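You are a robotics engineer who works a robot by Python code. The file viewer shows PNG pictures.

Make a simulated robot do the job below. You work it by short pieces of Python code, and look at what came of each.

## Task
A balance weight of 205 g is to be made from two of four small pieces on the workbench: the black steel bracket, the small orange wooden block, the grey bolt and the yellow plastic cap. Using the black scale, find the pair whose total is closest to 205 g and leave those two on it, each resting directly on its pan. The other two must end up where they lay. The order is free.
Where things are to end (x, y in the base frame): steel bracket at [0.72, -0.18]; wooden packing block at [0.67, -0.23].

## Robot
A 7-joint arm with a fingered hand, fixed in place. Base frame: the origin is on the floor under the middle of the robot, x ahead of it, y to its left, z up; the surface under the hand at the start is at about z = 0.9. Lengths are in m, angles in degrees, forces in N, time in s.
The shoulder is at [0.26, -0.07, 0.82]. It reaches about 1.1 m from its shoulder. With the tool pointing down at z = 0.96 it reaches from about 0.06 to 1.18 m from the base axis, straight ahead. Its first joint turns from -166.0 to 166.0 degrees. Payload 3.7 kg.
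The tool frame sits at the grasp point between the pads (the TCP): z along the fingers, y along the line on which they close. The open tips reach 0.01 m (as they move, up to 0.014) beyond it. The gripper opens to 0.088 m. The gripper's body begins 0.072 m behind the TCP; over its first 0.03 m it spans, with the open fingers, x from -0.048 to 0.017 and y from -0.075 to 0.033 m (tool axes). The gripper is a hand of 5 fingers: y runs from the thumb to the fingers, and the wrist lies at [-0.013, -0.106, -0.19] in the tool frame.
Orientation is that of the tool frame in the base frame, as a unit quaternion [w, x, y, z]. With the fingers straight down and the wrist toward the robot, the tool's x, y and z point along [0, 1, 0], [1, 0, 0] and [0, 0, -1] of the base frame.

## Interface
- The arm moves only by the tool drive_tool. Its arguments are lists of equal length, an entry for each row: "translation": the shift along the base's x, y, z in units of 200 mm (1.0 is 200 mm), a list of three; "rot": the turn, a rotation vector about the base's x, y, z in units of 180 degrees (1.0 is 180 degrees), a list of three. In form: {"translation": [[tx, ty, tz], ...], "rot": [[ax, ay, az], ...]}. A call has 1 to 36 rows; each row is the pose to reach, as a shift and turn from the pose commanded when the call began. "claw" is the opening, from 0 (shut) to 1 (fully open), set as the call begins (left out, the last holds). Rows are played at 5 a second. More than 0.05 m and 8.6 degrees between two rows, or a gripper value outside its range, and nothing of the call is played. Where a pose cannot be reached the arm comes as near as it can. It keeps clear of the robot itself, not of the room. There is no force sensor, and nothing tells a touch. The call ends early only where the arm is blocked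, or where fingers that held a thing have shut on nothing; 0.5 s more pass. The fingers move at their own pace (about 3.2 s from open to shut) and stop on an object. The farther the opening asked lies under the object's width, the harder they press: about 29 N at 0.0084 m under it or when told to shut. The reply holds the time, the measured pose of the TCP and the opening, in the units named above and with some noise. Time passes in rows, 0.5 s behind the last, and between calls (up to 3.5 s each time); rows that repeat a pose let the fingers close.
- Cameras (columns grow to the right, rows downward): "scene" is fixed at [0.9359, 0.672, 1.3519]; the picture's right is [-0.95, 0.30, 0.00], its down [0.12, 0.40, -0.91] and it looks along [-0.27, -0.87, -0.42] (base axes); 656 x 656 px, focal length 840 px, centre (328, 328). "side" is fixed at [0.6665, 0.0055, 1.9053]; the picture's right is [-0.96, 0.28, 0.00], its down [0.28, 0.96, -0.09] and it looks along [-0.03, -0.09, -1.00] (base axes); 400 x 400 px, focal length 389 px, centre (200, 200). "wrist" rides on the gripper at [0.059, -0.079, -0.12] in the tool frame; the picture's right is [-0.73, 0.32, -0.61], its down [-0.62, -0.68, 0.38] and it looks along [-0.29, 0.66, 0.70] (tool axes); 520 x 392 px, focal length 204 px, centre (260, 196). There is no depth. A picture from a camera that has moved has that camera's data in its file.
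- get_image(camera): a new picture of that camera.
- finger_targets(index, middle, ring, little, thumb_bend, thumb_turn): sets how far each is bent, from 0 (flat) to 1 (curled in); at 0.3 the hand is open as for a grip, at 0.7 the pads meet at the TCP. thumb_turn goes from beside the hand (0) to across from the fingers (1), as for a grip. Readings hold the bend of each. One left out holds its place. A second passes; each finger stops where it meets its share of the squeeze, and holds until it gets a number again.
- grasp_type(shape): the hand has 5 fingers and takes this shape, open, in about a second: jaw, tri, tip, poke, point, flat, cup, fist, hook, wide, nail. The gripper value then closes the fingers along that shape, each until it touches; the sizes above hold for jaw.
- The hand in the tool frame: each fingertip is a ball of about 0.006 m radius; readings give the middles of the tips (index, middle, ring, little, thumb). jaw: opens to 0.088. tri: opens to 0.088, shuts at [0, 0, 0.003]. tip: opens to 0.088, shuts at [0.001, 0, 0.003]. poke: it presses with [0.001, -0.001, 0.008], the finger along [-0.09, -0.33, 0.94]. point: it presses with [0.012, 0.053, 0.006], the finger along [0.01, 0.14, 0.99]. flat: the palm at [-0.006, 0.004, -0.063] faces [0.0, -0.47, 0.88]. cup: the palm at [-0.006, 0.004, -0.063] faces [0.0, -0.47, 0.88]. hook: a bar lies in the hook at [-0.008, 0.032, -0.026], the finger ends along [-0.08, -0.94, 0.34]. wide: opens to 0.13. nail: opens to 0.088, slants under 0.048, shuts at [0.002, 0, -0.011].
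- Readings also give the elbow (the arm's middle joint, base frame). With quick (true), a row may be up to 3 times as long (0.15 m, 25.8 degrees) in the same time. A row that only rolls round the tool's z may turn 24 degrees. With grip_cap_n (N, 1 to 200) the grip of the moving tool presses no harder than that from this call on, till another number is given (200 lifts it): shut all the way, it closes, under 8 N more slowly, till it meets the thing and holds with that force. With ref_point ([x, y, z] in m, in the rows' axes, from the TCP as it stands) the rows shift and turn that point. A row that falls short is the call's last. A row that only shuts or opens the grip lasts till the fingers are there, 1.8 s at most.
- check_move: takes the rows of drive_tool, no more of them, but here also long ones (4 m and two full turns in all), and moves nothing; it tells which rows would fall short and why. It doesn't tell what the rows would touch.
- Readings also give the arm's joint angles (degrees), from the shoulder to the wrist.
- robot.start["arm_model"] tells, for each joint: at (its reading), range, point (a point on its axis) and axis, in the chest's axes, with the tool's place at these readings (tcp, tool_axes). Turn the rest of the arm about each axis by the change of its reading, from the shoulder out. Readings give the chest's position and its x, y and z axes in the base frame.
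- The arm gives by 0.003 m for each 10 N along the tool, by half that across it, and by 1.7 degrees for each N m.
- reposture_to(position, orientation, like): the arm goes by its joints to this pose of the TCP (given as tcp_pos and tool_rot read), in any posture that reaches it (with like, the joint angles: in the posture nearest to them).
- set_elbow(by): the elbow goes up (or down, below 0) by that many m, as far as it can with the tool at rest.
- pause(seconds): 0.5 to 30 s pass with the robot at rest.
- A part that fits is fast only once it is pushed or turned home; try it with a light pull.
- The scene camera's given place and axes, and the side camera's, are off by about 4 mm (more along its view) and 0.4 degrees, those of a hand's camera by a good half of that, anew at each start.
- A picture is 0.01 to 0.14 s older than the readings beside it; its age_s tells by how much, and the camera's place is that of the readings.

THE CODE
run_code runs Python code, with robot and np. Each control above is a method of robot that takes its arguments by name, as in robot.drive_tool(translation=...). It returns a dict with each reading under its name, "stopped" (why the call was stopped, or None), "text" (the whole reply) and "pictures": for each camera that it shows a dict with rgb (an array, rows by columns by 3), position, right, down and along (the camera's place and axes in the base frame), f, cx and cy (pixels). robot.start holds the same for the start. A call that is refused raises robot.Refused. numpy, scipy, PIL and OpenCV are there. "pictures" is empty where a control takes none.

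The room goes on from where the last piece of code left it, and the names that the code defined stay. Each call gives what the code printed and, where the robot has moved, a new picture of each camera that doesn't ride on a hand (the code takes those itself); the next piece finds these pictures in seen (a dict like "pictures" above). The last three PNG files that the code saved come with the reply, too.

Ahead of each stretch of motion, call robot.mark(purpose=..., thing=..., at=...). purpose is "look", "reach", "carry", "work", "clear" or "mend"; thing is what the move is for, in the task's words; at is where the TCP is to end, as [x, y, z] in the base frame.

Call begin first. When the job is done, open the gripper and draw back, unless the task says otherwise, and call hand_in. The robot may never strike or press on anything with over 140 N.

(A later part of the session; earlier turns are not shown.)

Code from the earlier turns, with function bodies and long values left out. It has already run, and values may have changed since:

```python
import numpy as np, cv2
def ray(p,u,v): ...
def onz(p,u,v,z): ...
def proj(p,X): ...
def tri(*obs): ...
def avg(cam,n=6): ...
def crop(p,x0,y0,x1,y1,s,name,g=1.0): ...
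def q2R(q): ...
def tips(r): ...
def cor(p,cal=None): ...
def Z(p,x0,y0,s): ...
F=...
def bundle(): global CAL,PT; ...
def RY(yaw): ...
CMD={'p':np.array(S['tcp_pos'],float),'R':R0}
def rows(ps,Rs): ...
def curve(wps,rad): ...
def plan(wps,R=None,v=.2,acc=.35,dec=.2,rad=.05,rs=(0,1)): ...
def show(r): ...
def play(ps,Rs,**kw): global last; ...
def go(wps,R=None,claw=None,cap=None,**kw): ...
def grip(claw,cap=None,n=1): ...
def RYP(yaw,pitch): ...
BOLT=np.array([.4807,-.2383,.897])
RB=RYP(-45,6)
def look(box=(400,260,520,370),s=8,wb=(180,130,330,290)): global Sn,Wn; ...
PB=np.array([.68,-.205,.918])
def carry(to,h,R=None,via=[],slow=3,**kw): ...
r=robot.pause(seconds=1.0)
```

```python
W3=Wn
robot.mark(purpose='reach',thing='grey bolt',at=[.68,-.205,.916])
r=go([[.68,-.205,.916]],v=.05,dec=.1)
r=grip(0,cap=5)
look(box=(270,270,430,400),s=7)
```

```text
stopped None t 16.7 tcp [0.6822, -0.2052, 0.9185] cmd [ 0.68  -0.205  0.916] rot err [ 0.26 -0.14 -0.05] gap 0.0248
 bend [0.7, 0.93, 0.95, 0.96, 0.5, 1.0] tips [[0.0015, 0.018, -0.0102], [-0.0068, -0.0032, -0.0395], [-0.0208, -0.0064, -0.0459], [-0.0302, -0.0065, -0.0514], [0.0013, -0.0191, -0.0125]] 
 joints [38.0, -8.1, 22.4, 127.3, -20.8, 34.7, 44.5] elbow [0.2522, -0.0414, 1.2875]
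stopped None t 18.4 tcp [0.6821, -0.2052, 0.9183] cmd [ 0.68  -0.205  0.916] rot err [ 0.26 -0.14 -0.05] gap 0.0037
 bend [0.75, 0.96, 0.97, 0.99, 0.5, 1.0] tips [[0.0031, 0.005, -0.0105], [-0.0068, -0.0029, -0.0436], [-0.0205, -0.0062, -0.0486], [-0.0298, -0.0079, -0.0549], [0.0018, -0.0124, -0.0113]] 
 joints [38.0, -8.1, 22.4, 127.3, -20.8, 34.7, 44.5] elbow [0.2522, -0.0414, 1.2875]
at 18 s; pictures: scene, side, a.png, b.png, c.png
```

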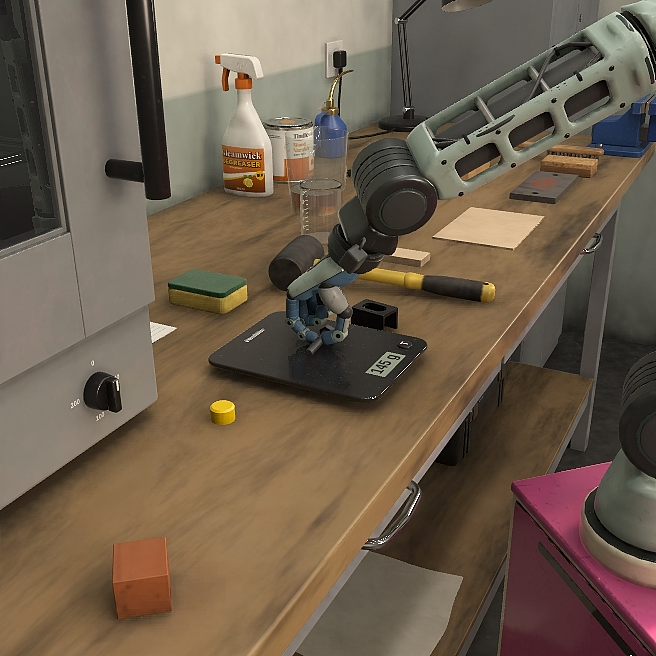

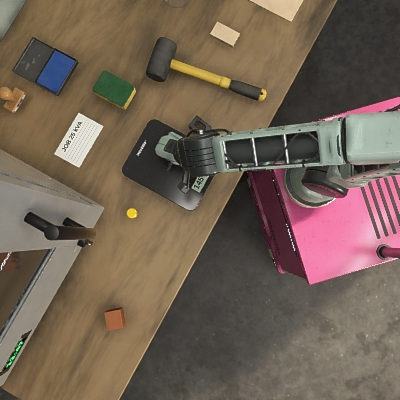

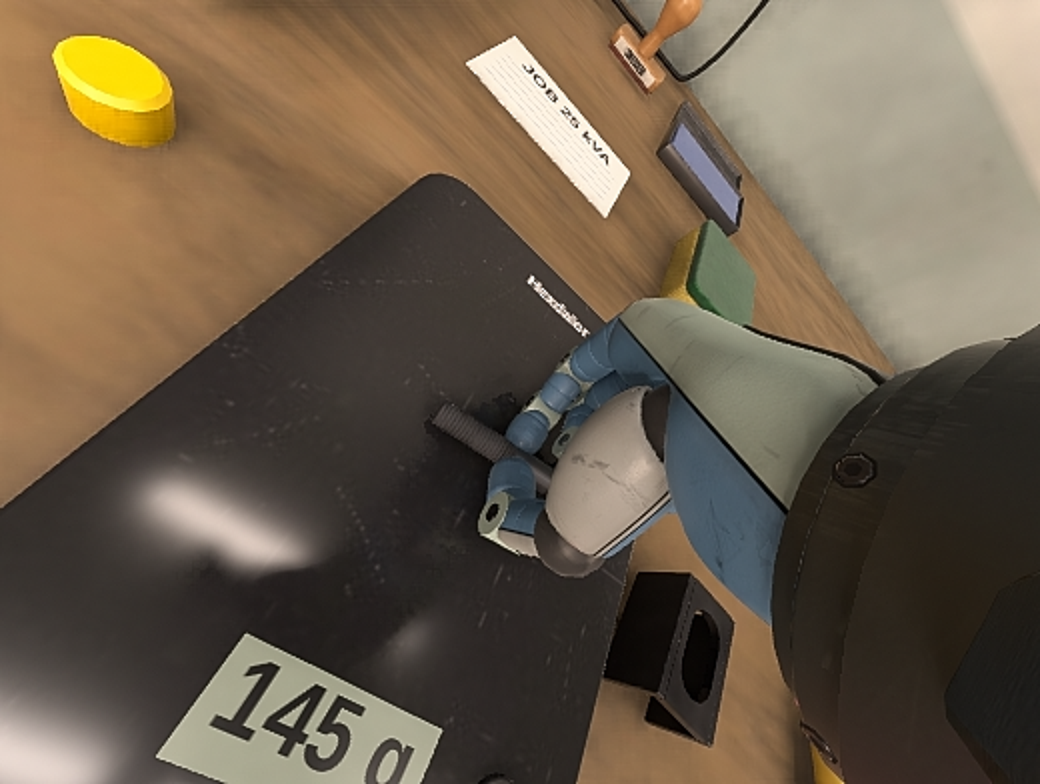

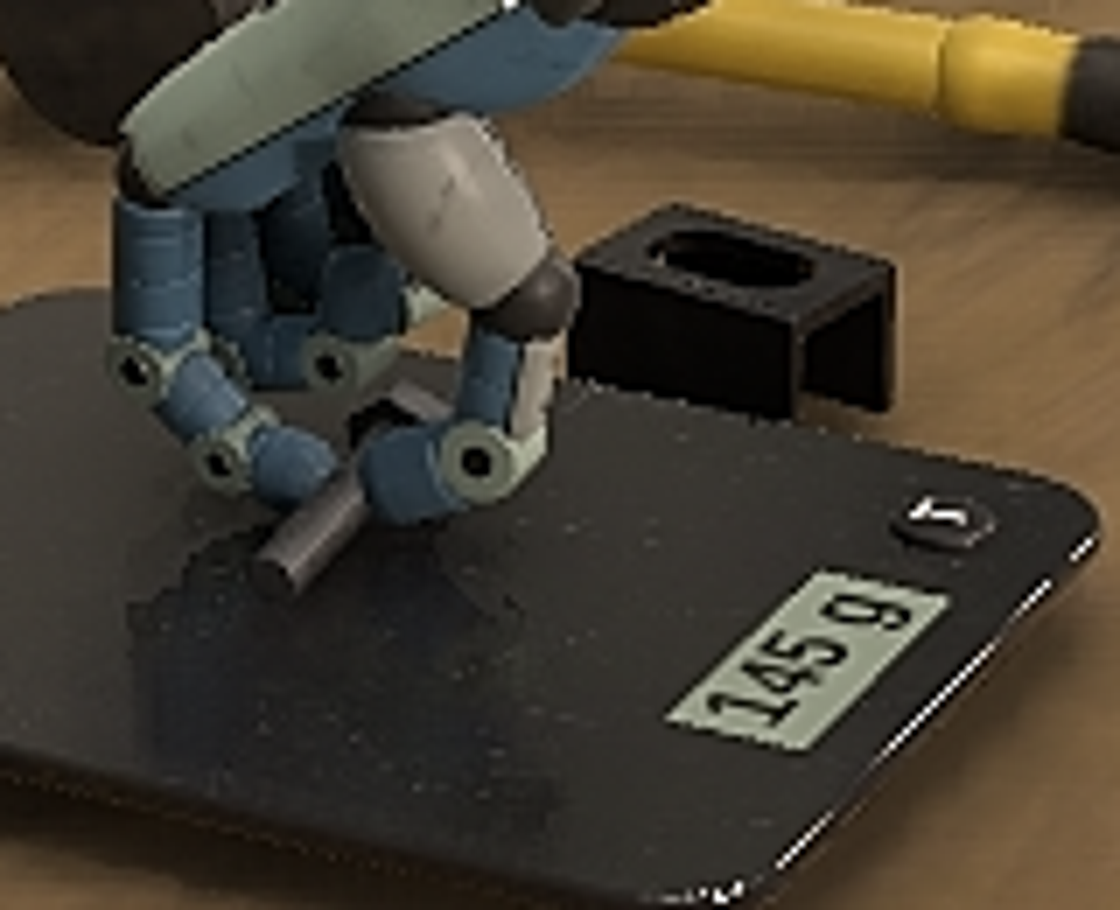

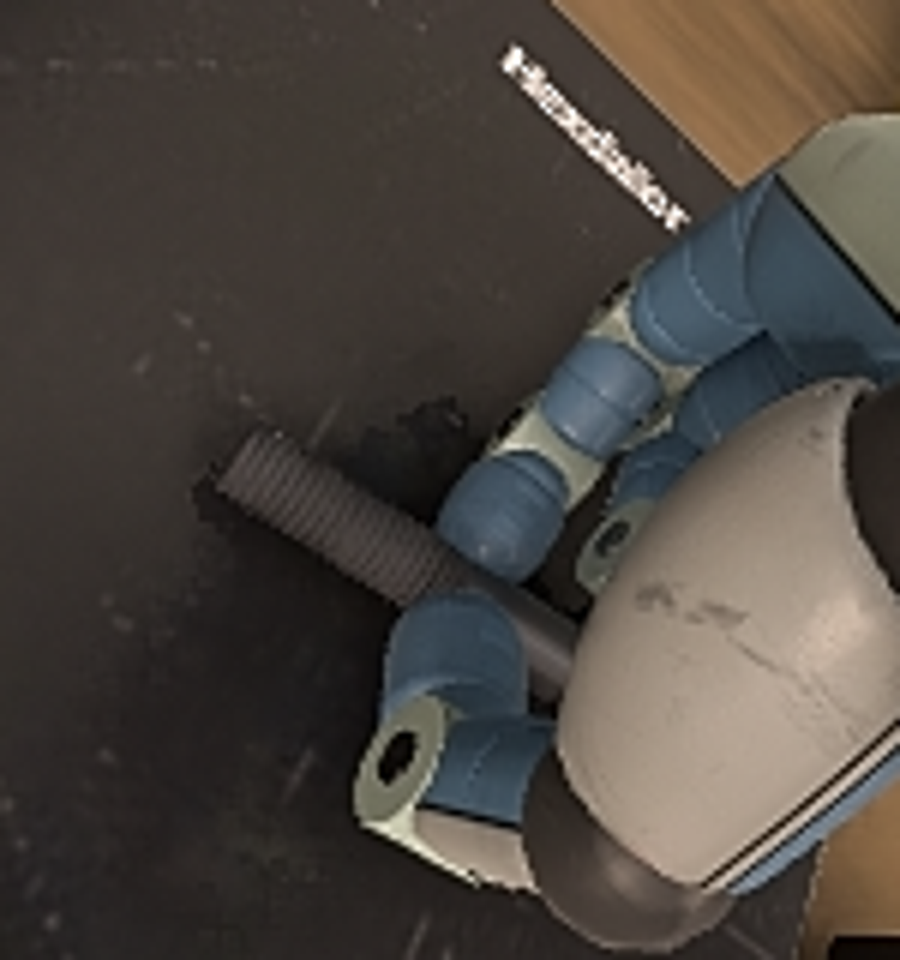

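```python
B2_=np.array([.483,-.2403,.898])
robot.mark(purpose='carry',thing='grey bolt',at=B2_.tolist())
r=carry(B2_,.97,v=.15,acc=.2,dec=.1,rad=.035)
look()
E_=Z(W3,0,0,2)
F['cap'].append(E_(118,88));F['br1'].append(E_(677,571));F['br2'].append(E_(720,621));F['br3'].append(E_(693,739));F['br4'].append(E_(641,689));F['d1'].append(E_(432,719));F['d4'].append(E_(243,627));F['d3'].append(E_(159,742))
bundle()
```

```text
stopped None t 22.3 tcp [0.4854, -0.2402, 0.8993] cmd [ 0.483  -0.2403  0.898 ] rot err [ 0.26 -0.14 -0.05] gap 0.0029
 bend [0.75, 1.0, 1.0, 1.0, 0.5, 1.0] tips [[0.0031, 0.005, -0.0105], [-0.0068, -0.0014, -0.0486], [-0.0212, -0.004, -0.0541], [-0.0306, -0.0046, -0.0579], [0.0018, -0.0124, -0.0113]] 
 joints [35.1, -29.9, -1.6, 146.0, -8.9, 33.4, 14.5] elbow [0.0981, 0.0406, 1.2458]
{'scene': array([-0.0008,  0.0009,  0.0053,  0.0042, -0.0062,  0.0086]), 'side': array([-0.0001, -0.0001, -0.0027,  0.0016,  0.001 , -0.0008]), 'wrist': array([-0.0006,  0.0026, -0.003 ,  0.0031, -0.0008, -0.0024])} rms 0.5968835134627615
cap [ 0.8174 -0.0981  0.9149] [ 0.1  0.  -0.1  0.   0.5  0.1 -0.1  0. ]
button [ 0.5847 -0.1692  0.9197] [-0.  -0.2 -0.1  0.1  0.4  0.2 -0.2  0.1]
bhead [ 0.47   -0.2504  0.9083] [-0.   0.   0.2 -0.1  0.  -0. ]
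bend [ 0.5064 -0.214   0.9041] [ 0.2  0.2 -0.1 -0.1  0.2 -0.4  0.1  0.1]
br1 [ 0.6159 -0.2748  0.9287] [ 0.2 -0.4  0.  -0.2 -0.3  0.7 -0.1 -0.2 -0.2 -0.1]
br2 [ 0.5878 -0.2936  0.9292] [ 0.4 -0.2  0.2  0.4 -0.2  0.   0.7 -0.1 -0.3 -0.3]
br3 [ 0.5594 -0.2542  0.9285] [-0.   0.2 -0.2  0.1  0.2 -0.1  0.   0.   0.1  0.1]
br4 [ 0.5866 -0.2342  0.9285] [ 0.3  0.   0.  -0.   0.2 -0.6  0.1  0.1 -0.  -0.1]
br3b [ 0.5595 -0.2548  0.8991] [-0.2 -0.4 -0.1  0.4 -0.3 -0. ]
d1 [ 0.6105 -0.1597  0.9171] [-0.5  0.3 -0.2  0.3 -0.3  0.2 -0.1 -0.   0.4  0.1]
d2 [ 0.5931 -0.1431  0.9177] [ 0.2  0.   0.2  0.4  0.6  0.2 -0.  -0. ]
d3 [ 0.6359 -0.1     0.9175] [-0.2 -0.   0.  -0.   0.   0.1 -0.   0. ]
d4 [ 0.6527 -0.1169  0.9167] [ 0.   0.6 -0.1 -0.1 -1.  -0.  -0.2 -0.2  0.5 -0. ]
k1 [0.9424 0.1211 0.9338] [-0.1 -0.   0.3 -0. ]
k2 [0.9031 0.1243 0.9331] [ 0.1  0.  -0.3  0. ]
k3 [0.9072 0.1681 0.9335] [ 0.1  0.  -0.2  0. ]
k4 [0.9458 0.1658 0.9341] [-0.  -0.   0.2 -0. ]
hole [ 0.4083 -0.3052  0.9239] [-0.2  0.  -0.2 -0.2  0.3 -0.3 -0.1  1.2]
thr [ 0.4844 -0.2349  0.9079] [-0.6  0.   0.6 -0.5 -0.1 -0.2 -0.1  0.2]
scene [0.2044 0.0775]
scene [0.9362 0.5679]
wrist [-0.7513 -0.2249]
scene [ 0.5227 -0.9539]
scene [-0.9675 -1.8486]
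wrist [-1.4739 -0.8971]
wrist [-1.012  -1.3842]
at 22 s; pictures: scene, side, a.png, b.png, c.png
```

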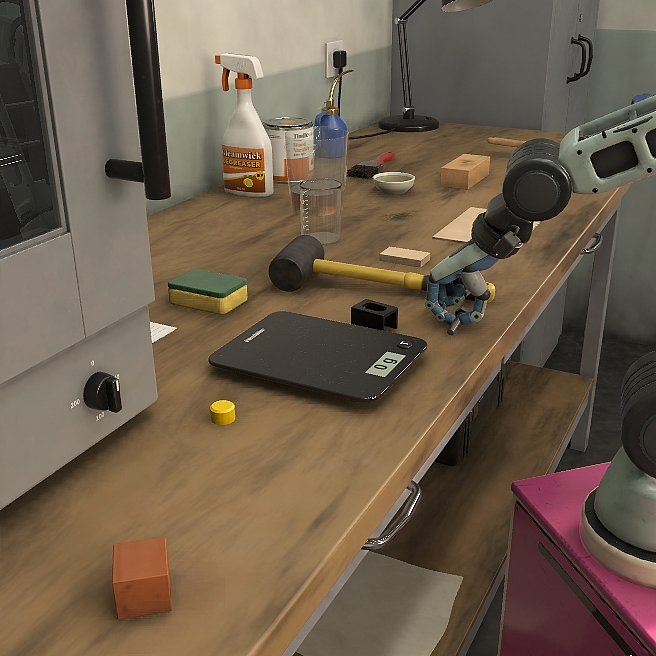

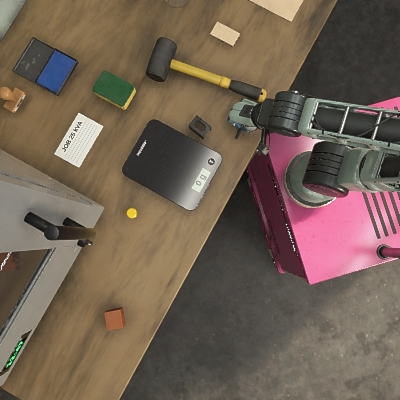

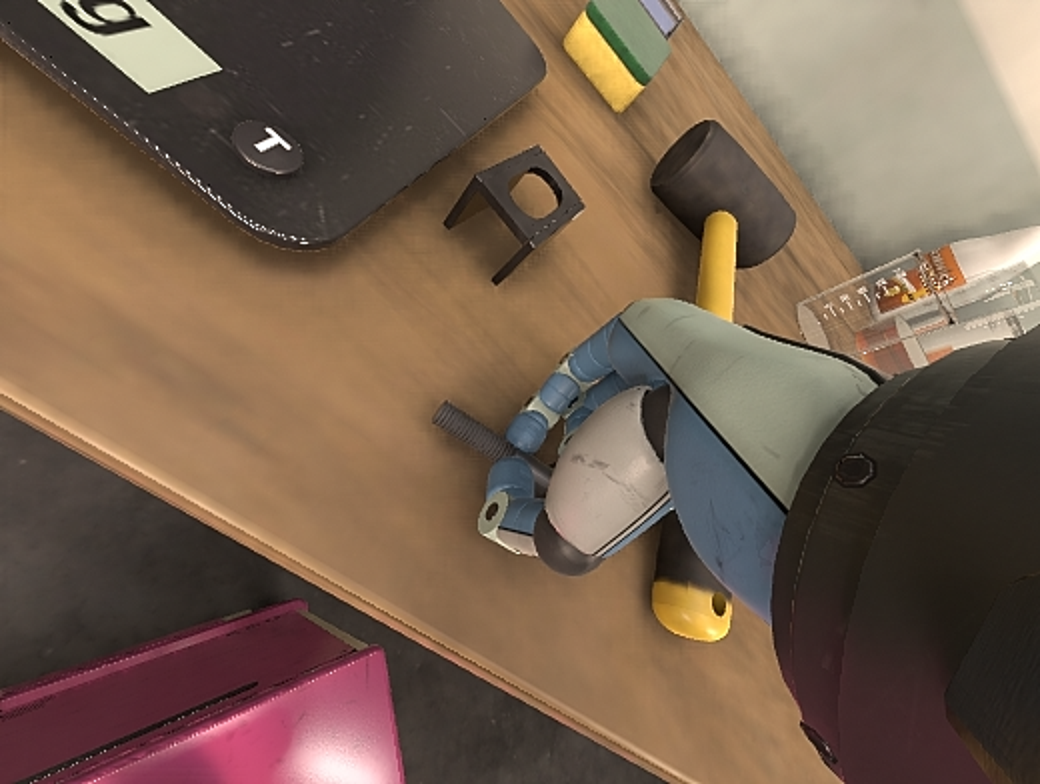

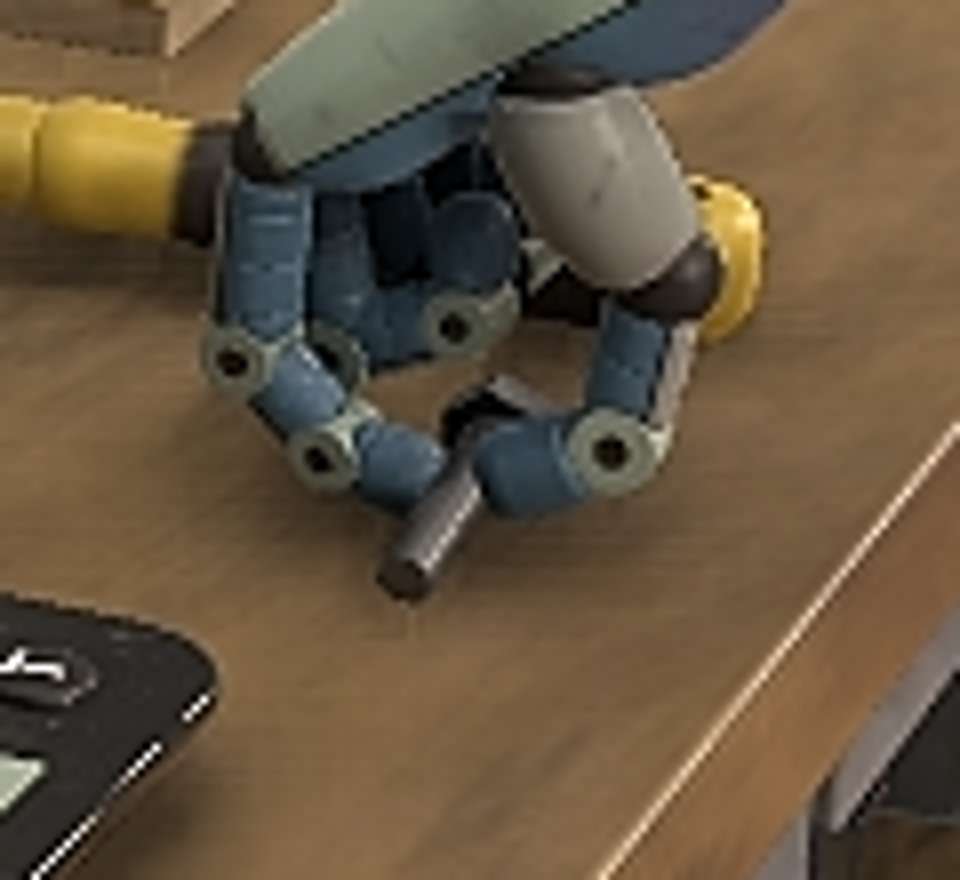

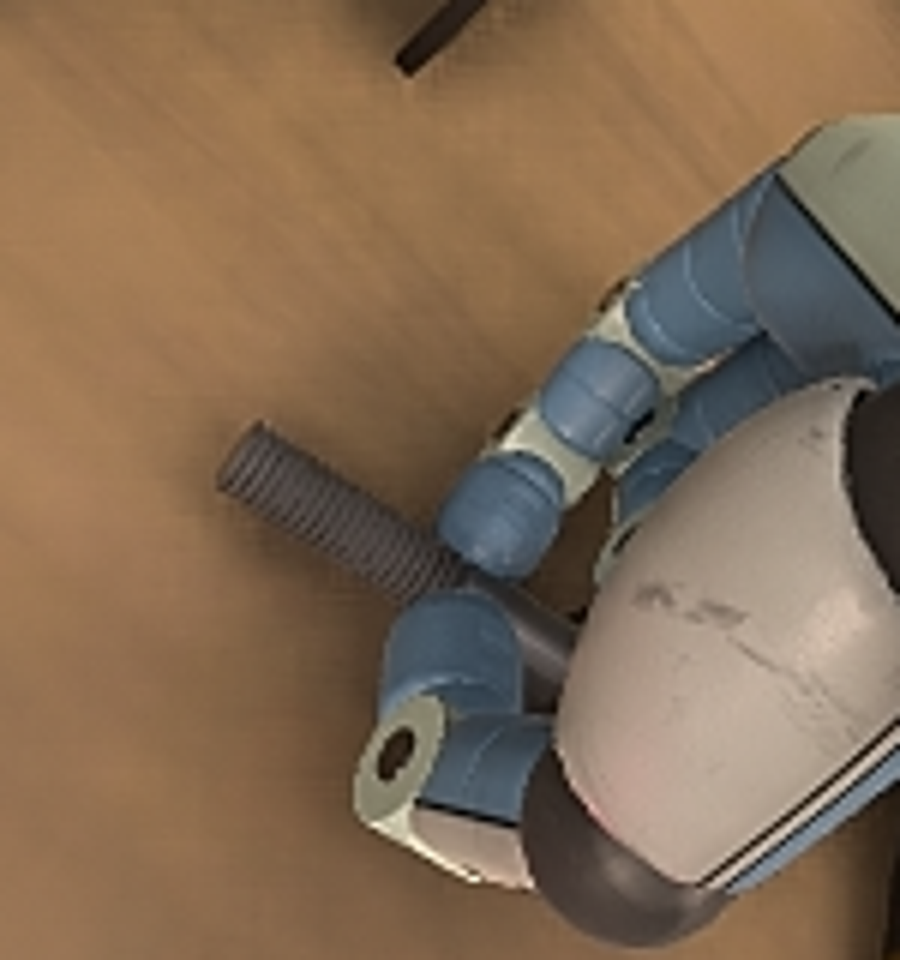

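```python
def release(wps,claw,R=None,wait=4,**kw):
    ps,Rs=plan(wps,R,**kw)
    return play([CMD['p']]*wait+list(ps),[CMD['R']]*wait+Rs,claw=claw)
robot.mark(purpose='clear',thing='grey bolt',at=[.505,-.245,.97])
r=release([[.483,-.2403,.95],[.505,-.245,.97]],.28,R=RYP(-33,5),rs=(.4,1),rad=.02,v=.12)
BR=np.array([.5874,-.2642,.921]);RBr=RY(35)
G=BR+RBr.apply([.001,-.001,0])-[.001,0,0]
robot.mark(purpose='reach',thing='black steel bracket',at=G.tolist())
robot.grasp_type(shape='tri')
r=go([[*G[:2],.98],[*G[:2],.95]],RBr,claw=.53,cap=15,rad=.03,rs=(0,.95))
print(tips(r))
look(box=(310,240,440,350),s=8)
```

```text
stopped None t 25.5 tcp [0.5054, -0.2457, 0.9717] cmd [ 0.505 -0.245  0.97 ] rot err [ 0.07 -0.2   0.02] gap 0.0242
 bend [0.7, 0.93, 0.95, 0.96, 0.5, 1.0] tips [[0.0008, 0.0186, -0.0101], [-0.0066, -0.0031, -0.0404], [-0.0206, -0.0061, -0.0456], [-0.0308, -0.0073, -0.0524], [0.0011, -0.0194, -0.012]] 
 joints [25.5, -30.4, -8.4, 136.1, -5.4, 42.0, 2.0] elbow [0.0744, 0.0098, 1.2419]
stopped None t 30.9 tcp [0.5853, -0.2644, 0.9512] cmd [ 0.585 -0.264  0.95 ] rot err [-0.15  0.21  0.13] gap 0.0462
 bend [0.49, 0.49, 0.95, 0.96, 0.49, 1.0] tips [[0.0075, 0.0294, 0.0031], [-0.0069, 0.0289, 0.0026], [-0.0206, -0.0061, -0.0456], [-0.0308, -0.0073, -0.0524], [-0.0001, -0.0299, 0.002]] 
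 joints [-30.7, -23.6, -60.6, 124.9, 16.2, 52.0, -74.1] elbow [0.1352, -0.1874, 1.2586]
[[ 0.605  -0.2414  0.948 ]
 [ 0.6129 -0.2534  0.9485]
 [ 0.5923 -0.2846  0.9968]
 [ 0.5972 -0.2937  1.0036]
 [ 0.5609 -0.2817  0.9493]]
at 31 s; pictures: scene, side, a.png, b.png, c.png
```

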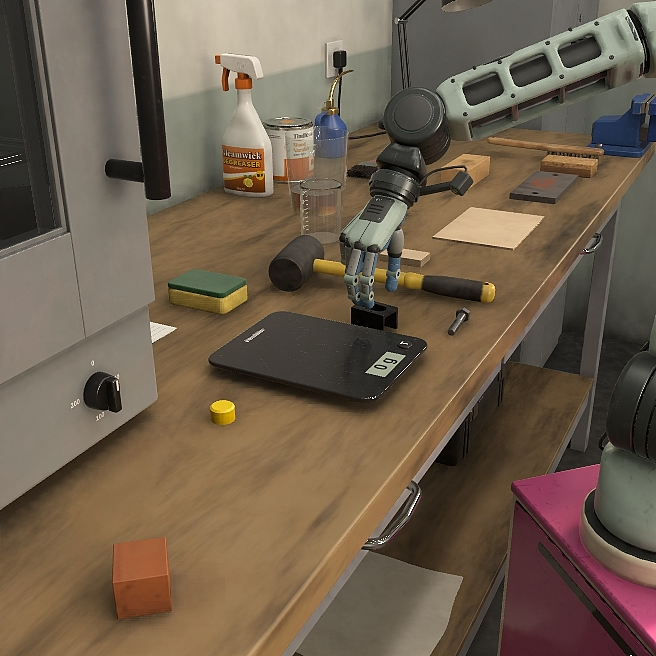

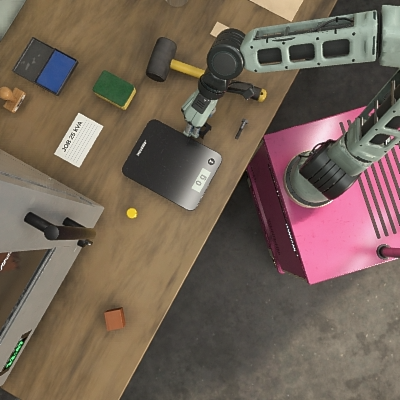

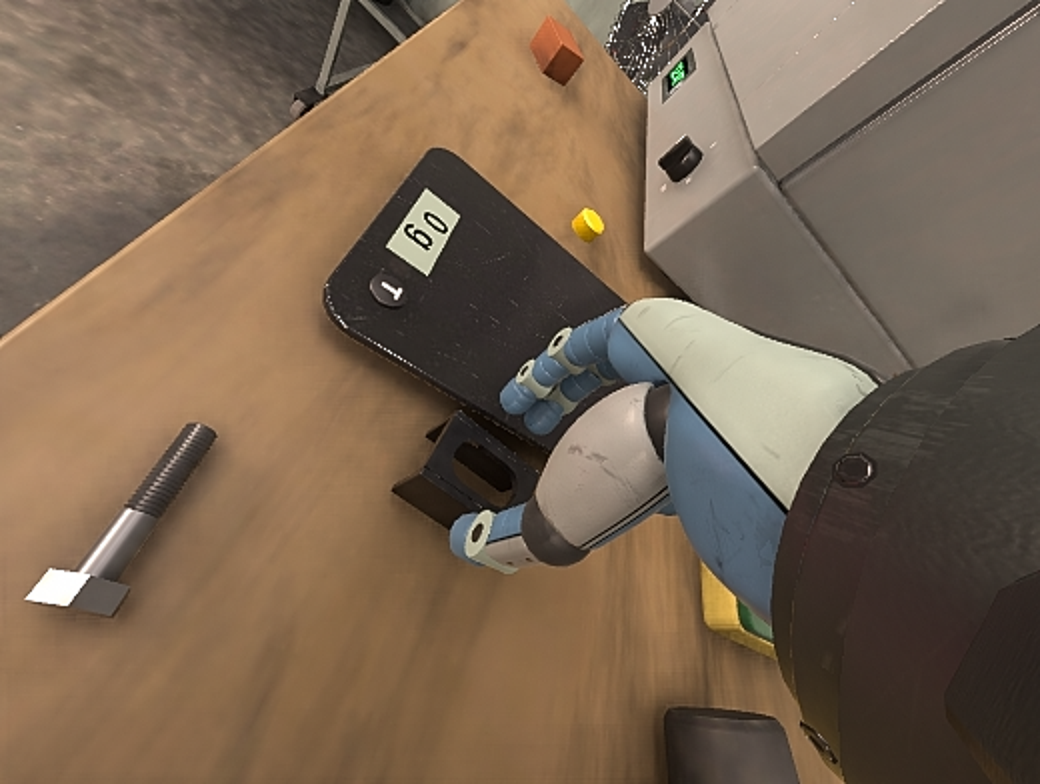

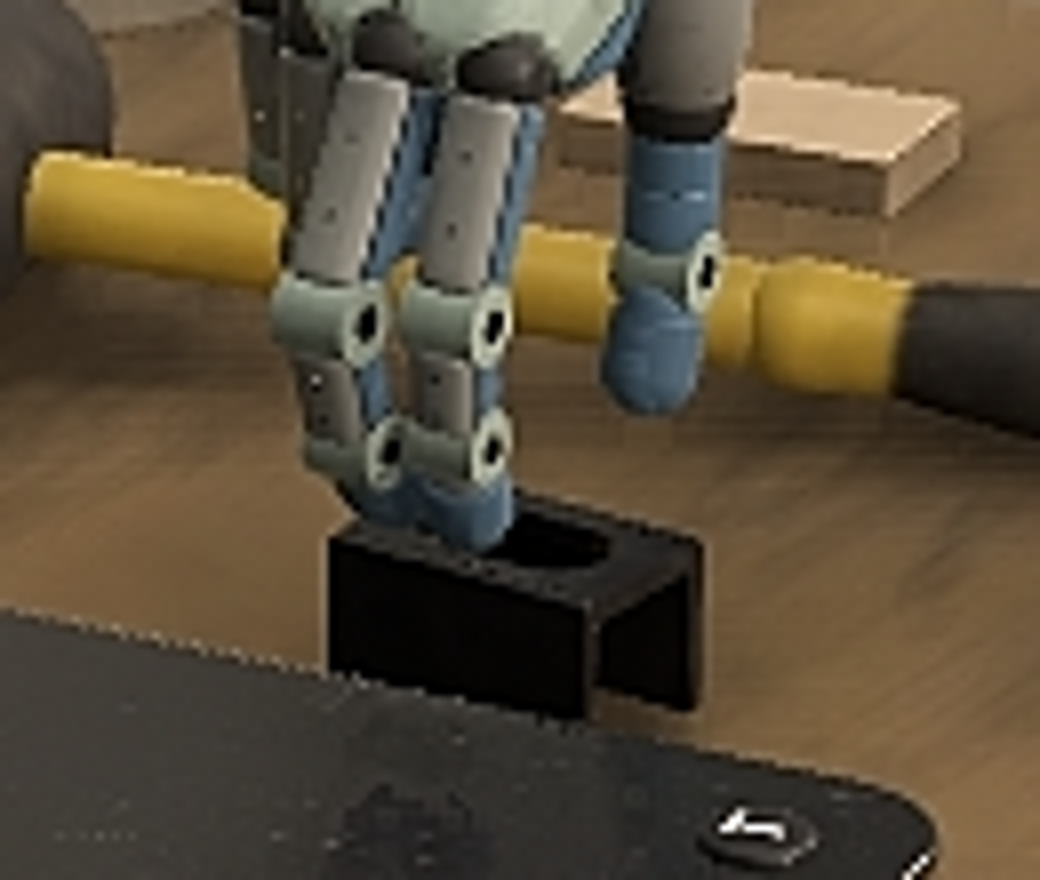

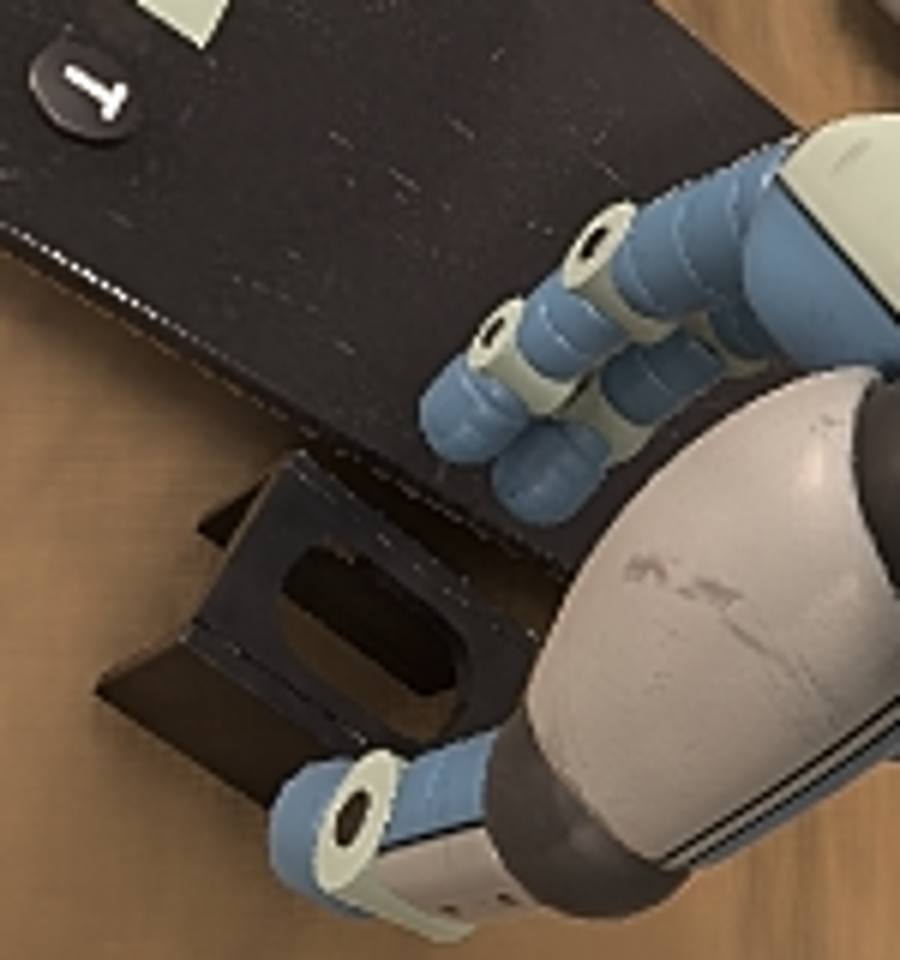

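```python
W4=Wn;G2=Z(W4,180,130,6);G_=Z(W4,0,0,2);w=cor(W4)
a=onz(w,*G2(186,638)[1:],.9286);b=onz(w,*G2(292,450)[1:],.9286);c=onz(w,*G2(92,690)[1:],.899)
print(a,b,c)
Rm=q2R(r['tool_rot']);tp=np.array(r['tcp_pos'])
print(Rm.inv().apply(np.array([a,b,c,PT['br1'],PT['br2'],PT['br3'],PT['br4']])-tp))
e=[onz(w,*G2(*q)[1:],.915) for q in [(20,230),(180,330),(400,478),(540,560)]]
print(Rm.inv().apply(np.array(e)-tp))
print(onz(w,*G_(590,219)[1:],.915),proj(w,PT['cap'])*2)
```

```text
[ 0.5598 -0.254   0.9286] [ 0.5862 -0.2344  0.9286] [ 0.5592 -0.254   0.899 ]
[[ 0.0232 -0.0148  0.0227]
 [ 0.024   0.0181  0.0225]
 [ 0.0235 -0.0151  0.0523]
 [-0.0262  0.0191  0.0224]
 [-0.0253 -0.0146  0.0221]
 [ 0.0233 -0.0152  0.0228]
 [ 0.024   0.0185  0.0226]]
[[ 0.0724  0.0283  0.0361]
 [ 0.0456  0.0323  0.0361]
 [ 0.0023  0.0371  0.036 ]
 [-0.0282  0.0426  0.036 ]]
[ 0.8079 -0.0992  0.915 ] [595.3622 219.0429]
at 31 s; pictures: none, as the robot has not moved
```

```python
G=np.array([.5856,-.2646,.921])
robot.mark(purpose='reach',thing='black steel bracket',at=G.tolist())
r=go([G],v=.08,dec=.1)
r=grip(0,cap=15); rg=r
print(tips(r))
look(box=(310,250,440,380),s=8)
```

```text
stopped None t 32.3 tcp [0.5867, -0.2654, 0.9214] cmd [ 0.5856 -0.2646  0.921 ] rot err [-0.15  0.21  0.13] gap 0.0462
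 bend [0.49, 0.49, 0.95, 0.96, 0.49, 1.0] tips [[0.0075, 0.0294, 0.0031], [-0.0069, 0.0289, 0.0026], [-0.0206, -0.0061, -0.0456], [-0.0308, -0.0073, -0.0524], [-0.0001, -0.0299, 0.002]] 
 joints [-33.6, -23.0, -64.8, 127.6, 17.2, 48.5, -77.1] elbow [0.1421, -0.1936, 1.2571]
stopped None t 34.0 tcp [0.5868, -0.265, 0.9211] cmd [ 0.5856 -0.2646  0.921 ] rot err [-0.15  0.21  0.13] gap 0.0285
 bend [0.57, 0.57, 0.99, 1.0, 0.56, 1.0] tips [[0.0073, 0.0197, 0.0027], [-0.0066, 0.0205, 0.0029], [-0.0213, -0.0058, -0.0515], [-0.0294, -0.0066, -0.0559], [0.0005, -0.0224, 0.0019]] 
 joints [-33.6, -23.0, -64.7, 127.7, 17.3, 48.4, -77.1] elbow [0.1421, -0.1936, 1.2571]
[[ 0.5987 -0.2477  0.9183]
 [ 0.6074 -0.2586  0.9181]
 [ 0.5945 -0.2856  0.9726]
 [ 0.5985 -0.2927  0.977 ]
 [ 0.5682 -0.2775  0.9193]]
at 34 s; pictures: scene, side, a.png, b.png, c.png
```

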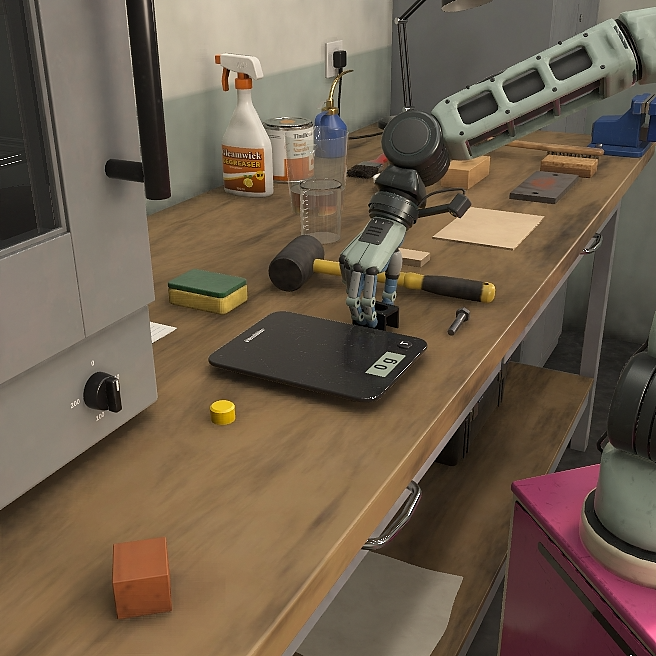

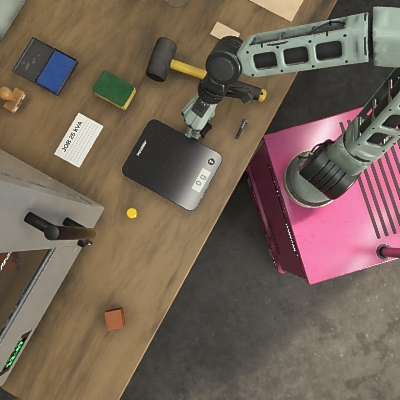

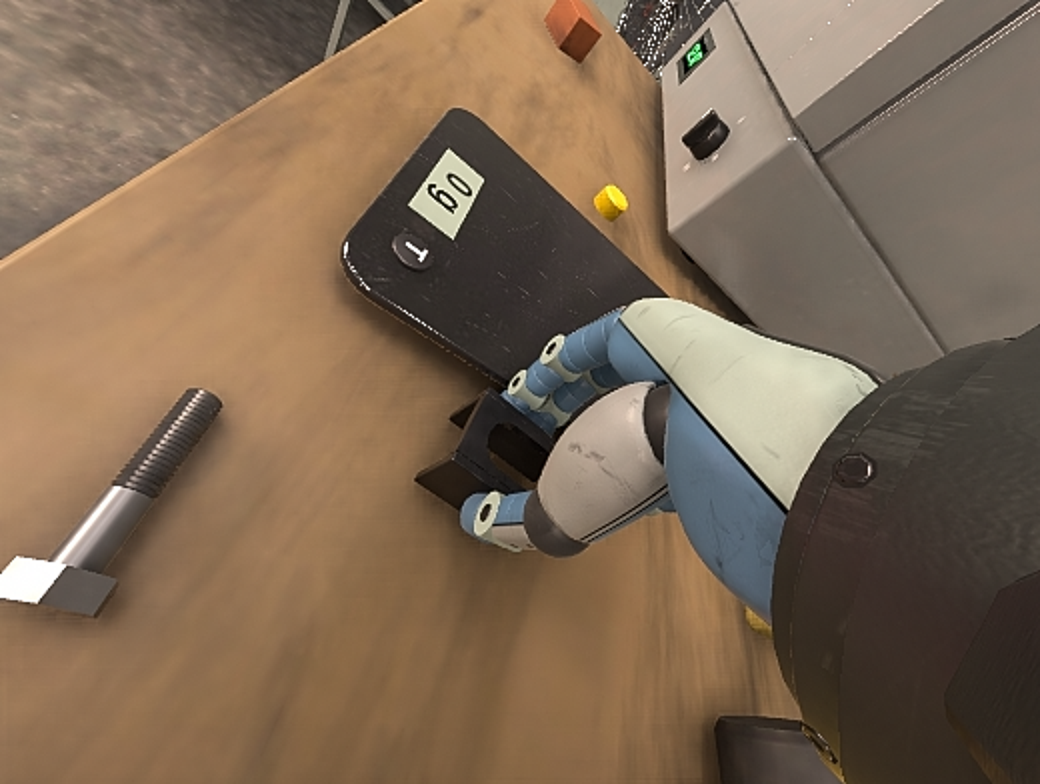

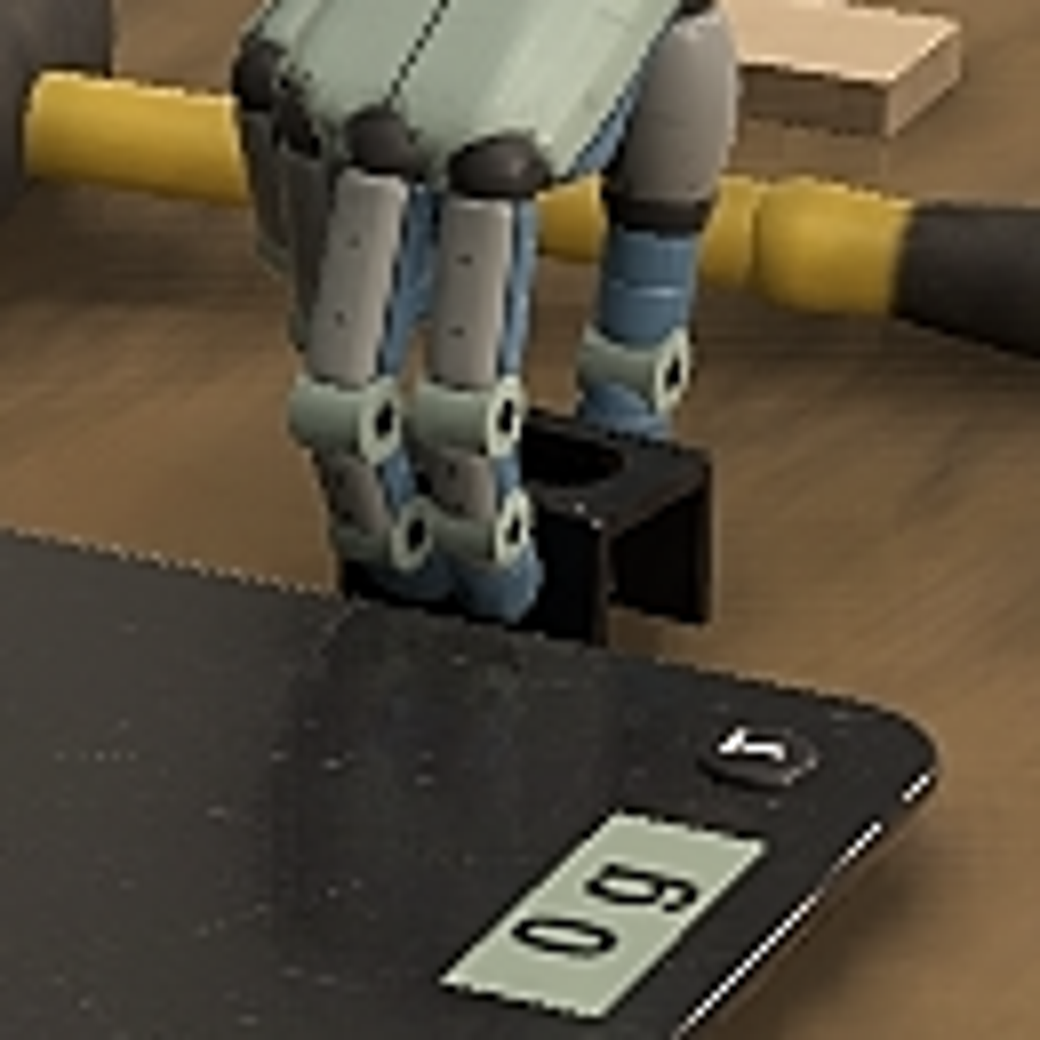

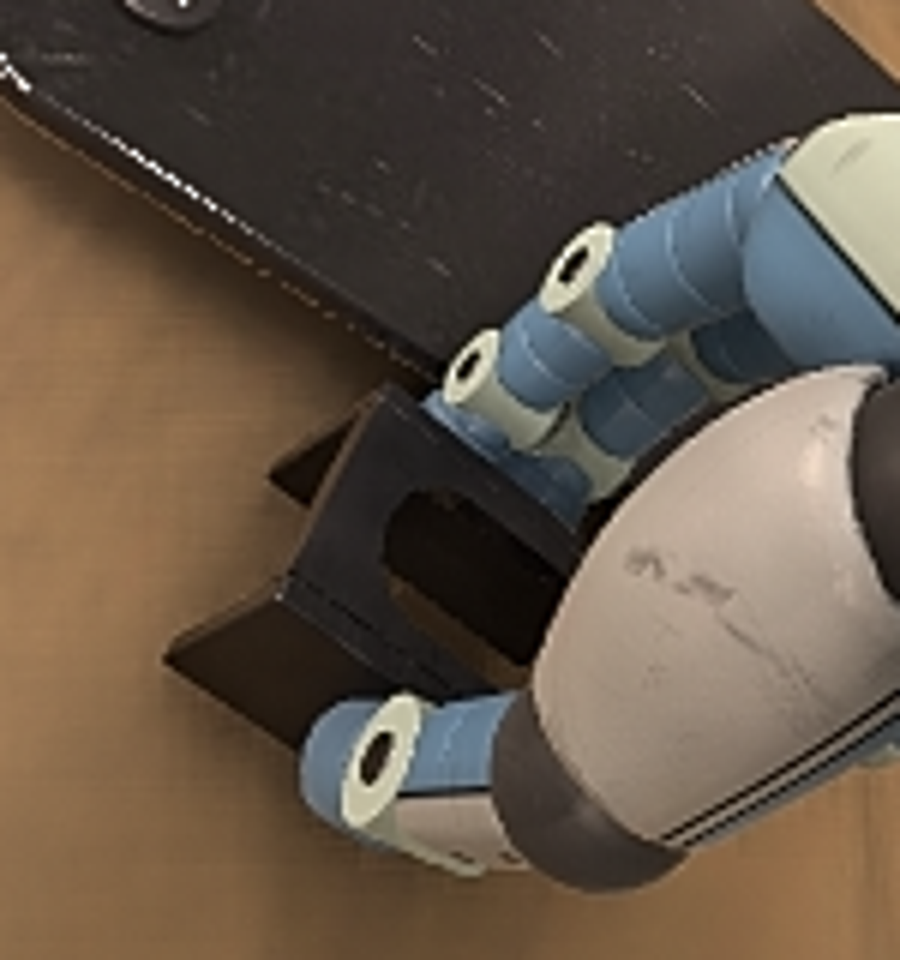

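```python
PBr=np.array([.7195,-.1795,.939])
robot.mark(purpose='carry',thing='black steel bracket',at=PBr.tolist())
r=carry(PBr,.975,R=RY(45),v=.15,acc=.2,dec=.1,rad=.025,rs=(.1,.85))
look(box=(250,270,430,400),s=6)
```

```text
stopped None t 37.6 tcp [0.7202, -0.1787, 0.9403] cmd [ 0.7195 -0.1795  0.939 ] rot err [-0.15 -0.06 -0.28] gap 0.0285
 bend [0.57, 0.57, 1.0, 1.0, 0.56, 1.0] tips [[0.0076, 0.0206, 0.0028], [-0.0066, 0.0205, 0.0029], [-0.0206, -0.0034, -0.0549], [-0.0308, -0.0056, -0.0593], [0.0005, -0.0224, 0.0019]] 
 joints [-47.8, 4.6, -76.9, 116.4, 47.3, 60.2, -97.2] elbow [0.3198, -0.061, 1.284]
at 38 s; pictures: scene, side, a.png, b.png, c.png
```

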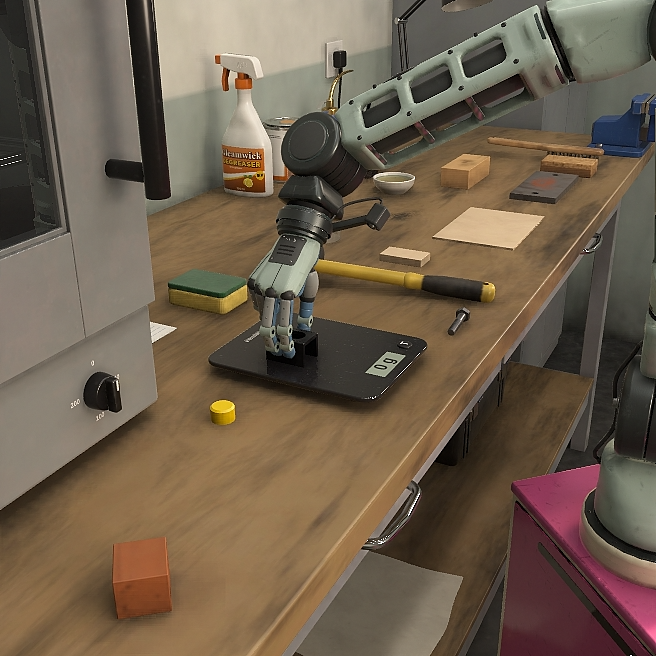

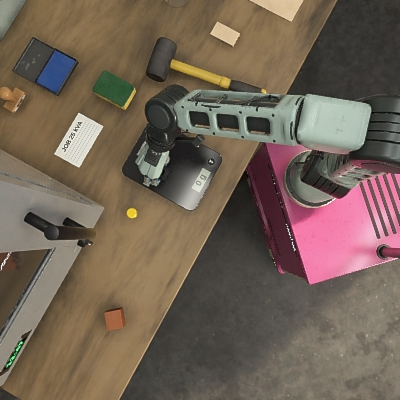

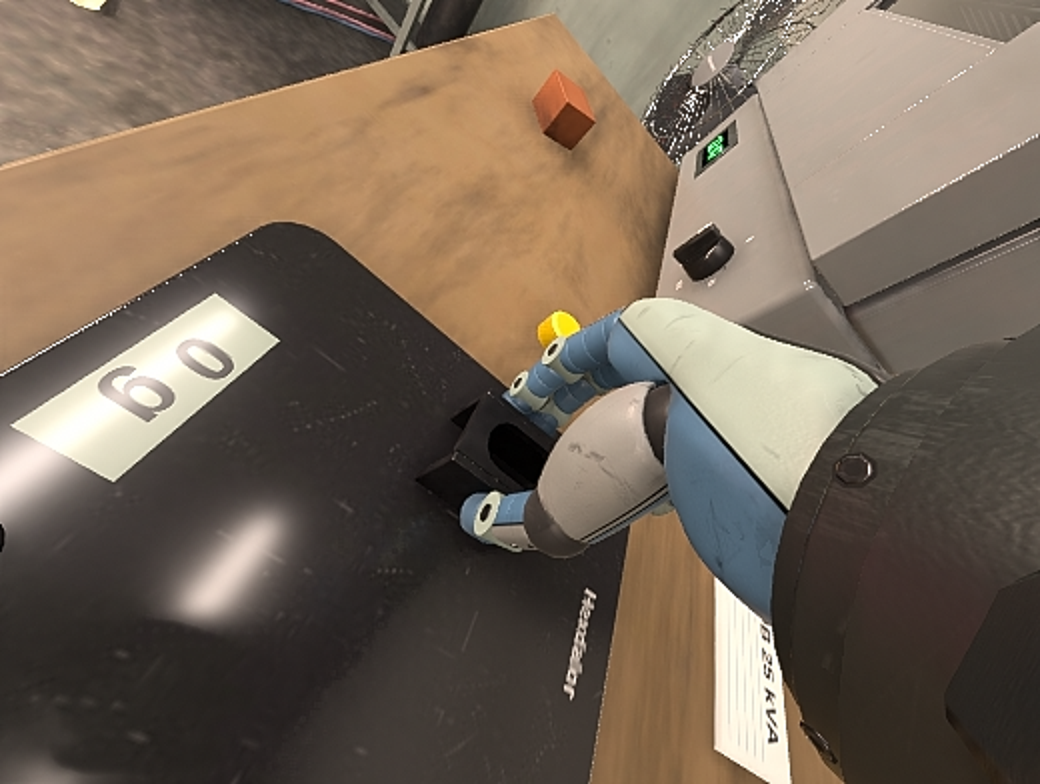

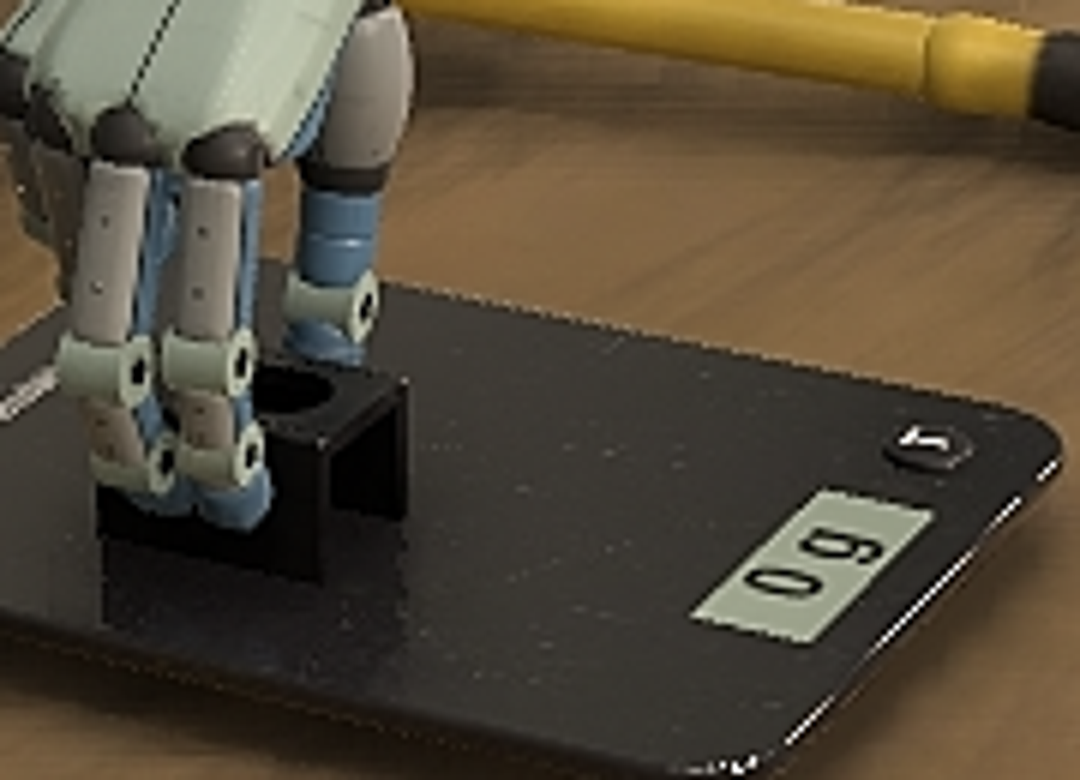

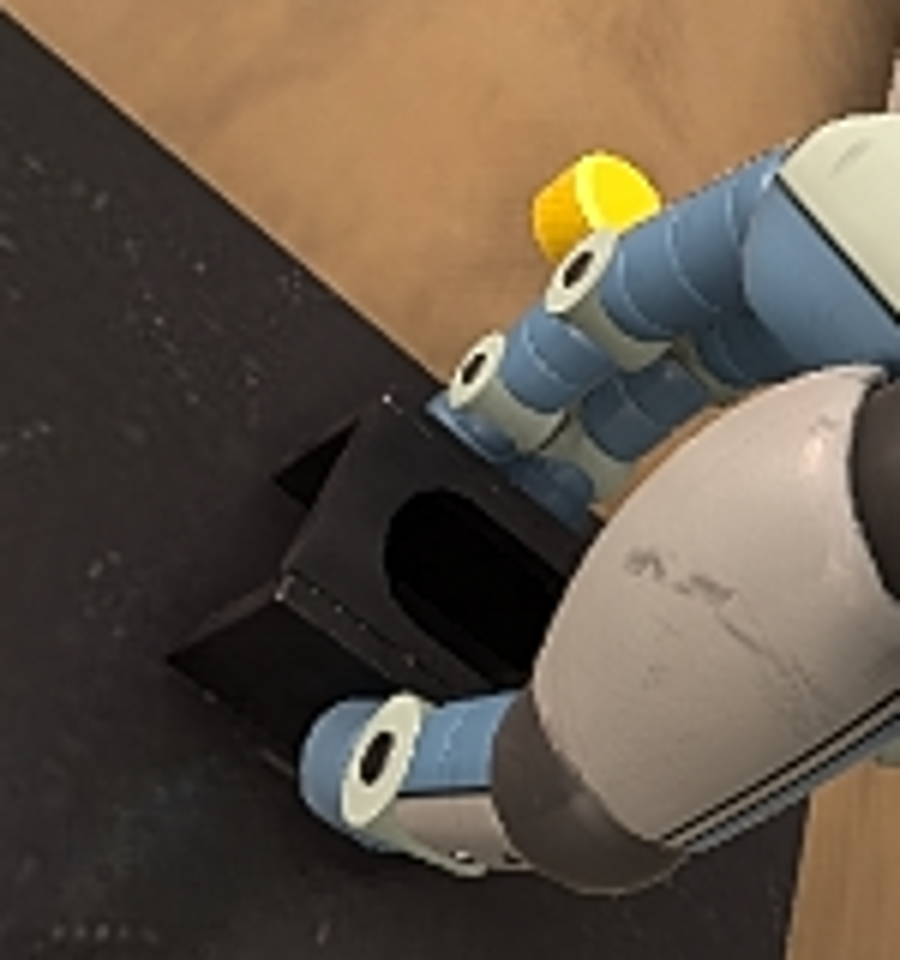

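```python
W5=Wn
r=play([PBr-[0,0,.0018]],[CMD['R']])
robot.mark(purpose='clear',thing='black steel bracket',at=[.73,-.17,.975])
r=release([[.7195,-.1795,.968],[.73,-.17,.975]],.5,wait=3,rad=.01,v=.12)
look(box=(190,270,430,440),s=5)
```

```text
stopped None t 37.9 tcp [0.7223, -0.1783, 0.9406] cmd [ 0.7195 -0.1795  0.9372] rot err [-0.15 -0.06 -0.28] gap 0.0286
 bend [0.57, 0.57, 1.0, 1.0, 0.56, 1.0] tips [[0.0076, 0.0206, 0.0028], [-0.0066, 0.0205, 0.0029], [-0.0206, -0.0034, -0.0549], [-0.0308, -0.0056, -0.0593], [0.0005, -0.0224, 0.0019]] 
 joints [-47.6, 4.7, -76.9, 116.4, 47.5, 60.3, -97.4] elbow [0.3226, -0.0611, 1.2842]
stopped None t 40.8 tcp [0.7307, -0.1691, 0.9755] cmd [ 0.73  -0.17   0.975] rot err [-0.21  0.09 -0.28] gap 0.0436
 bend [0.5, 0.5, 0.95, 0.96, 0.5, 1.0] tips [[0.0064, 0.0268, 0.0034], [-0.0065, 0.0281, 0.003], [-0.0211, -0.0064, -0.0471], [-0.0299, -0.007, -0.0529], [-0.0004, -0.0286, 0.0028]] 
 joints [-50.8, 1.1, -75.8, 112.1, 41.7, 60.4, -88.8] elbow [0.3023, -0.08, 1.2858]
at 41 s; pictures: scene, side, a.png, b.png, c.png
```

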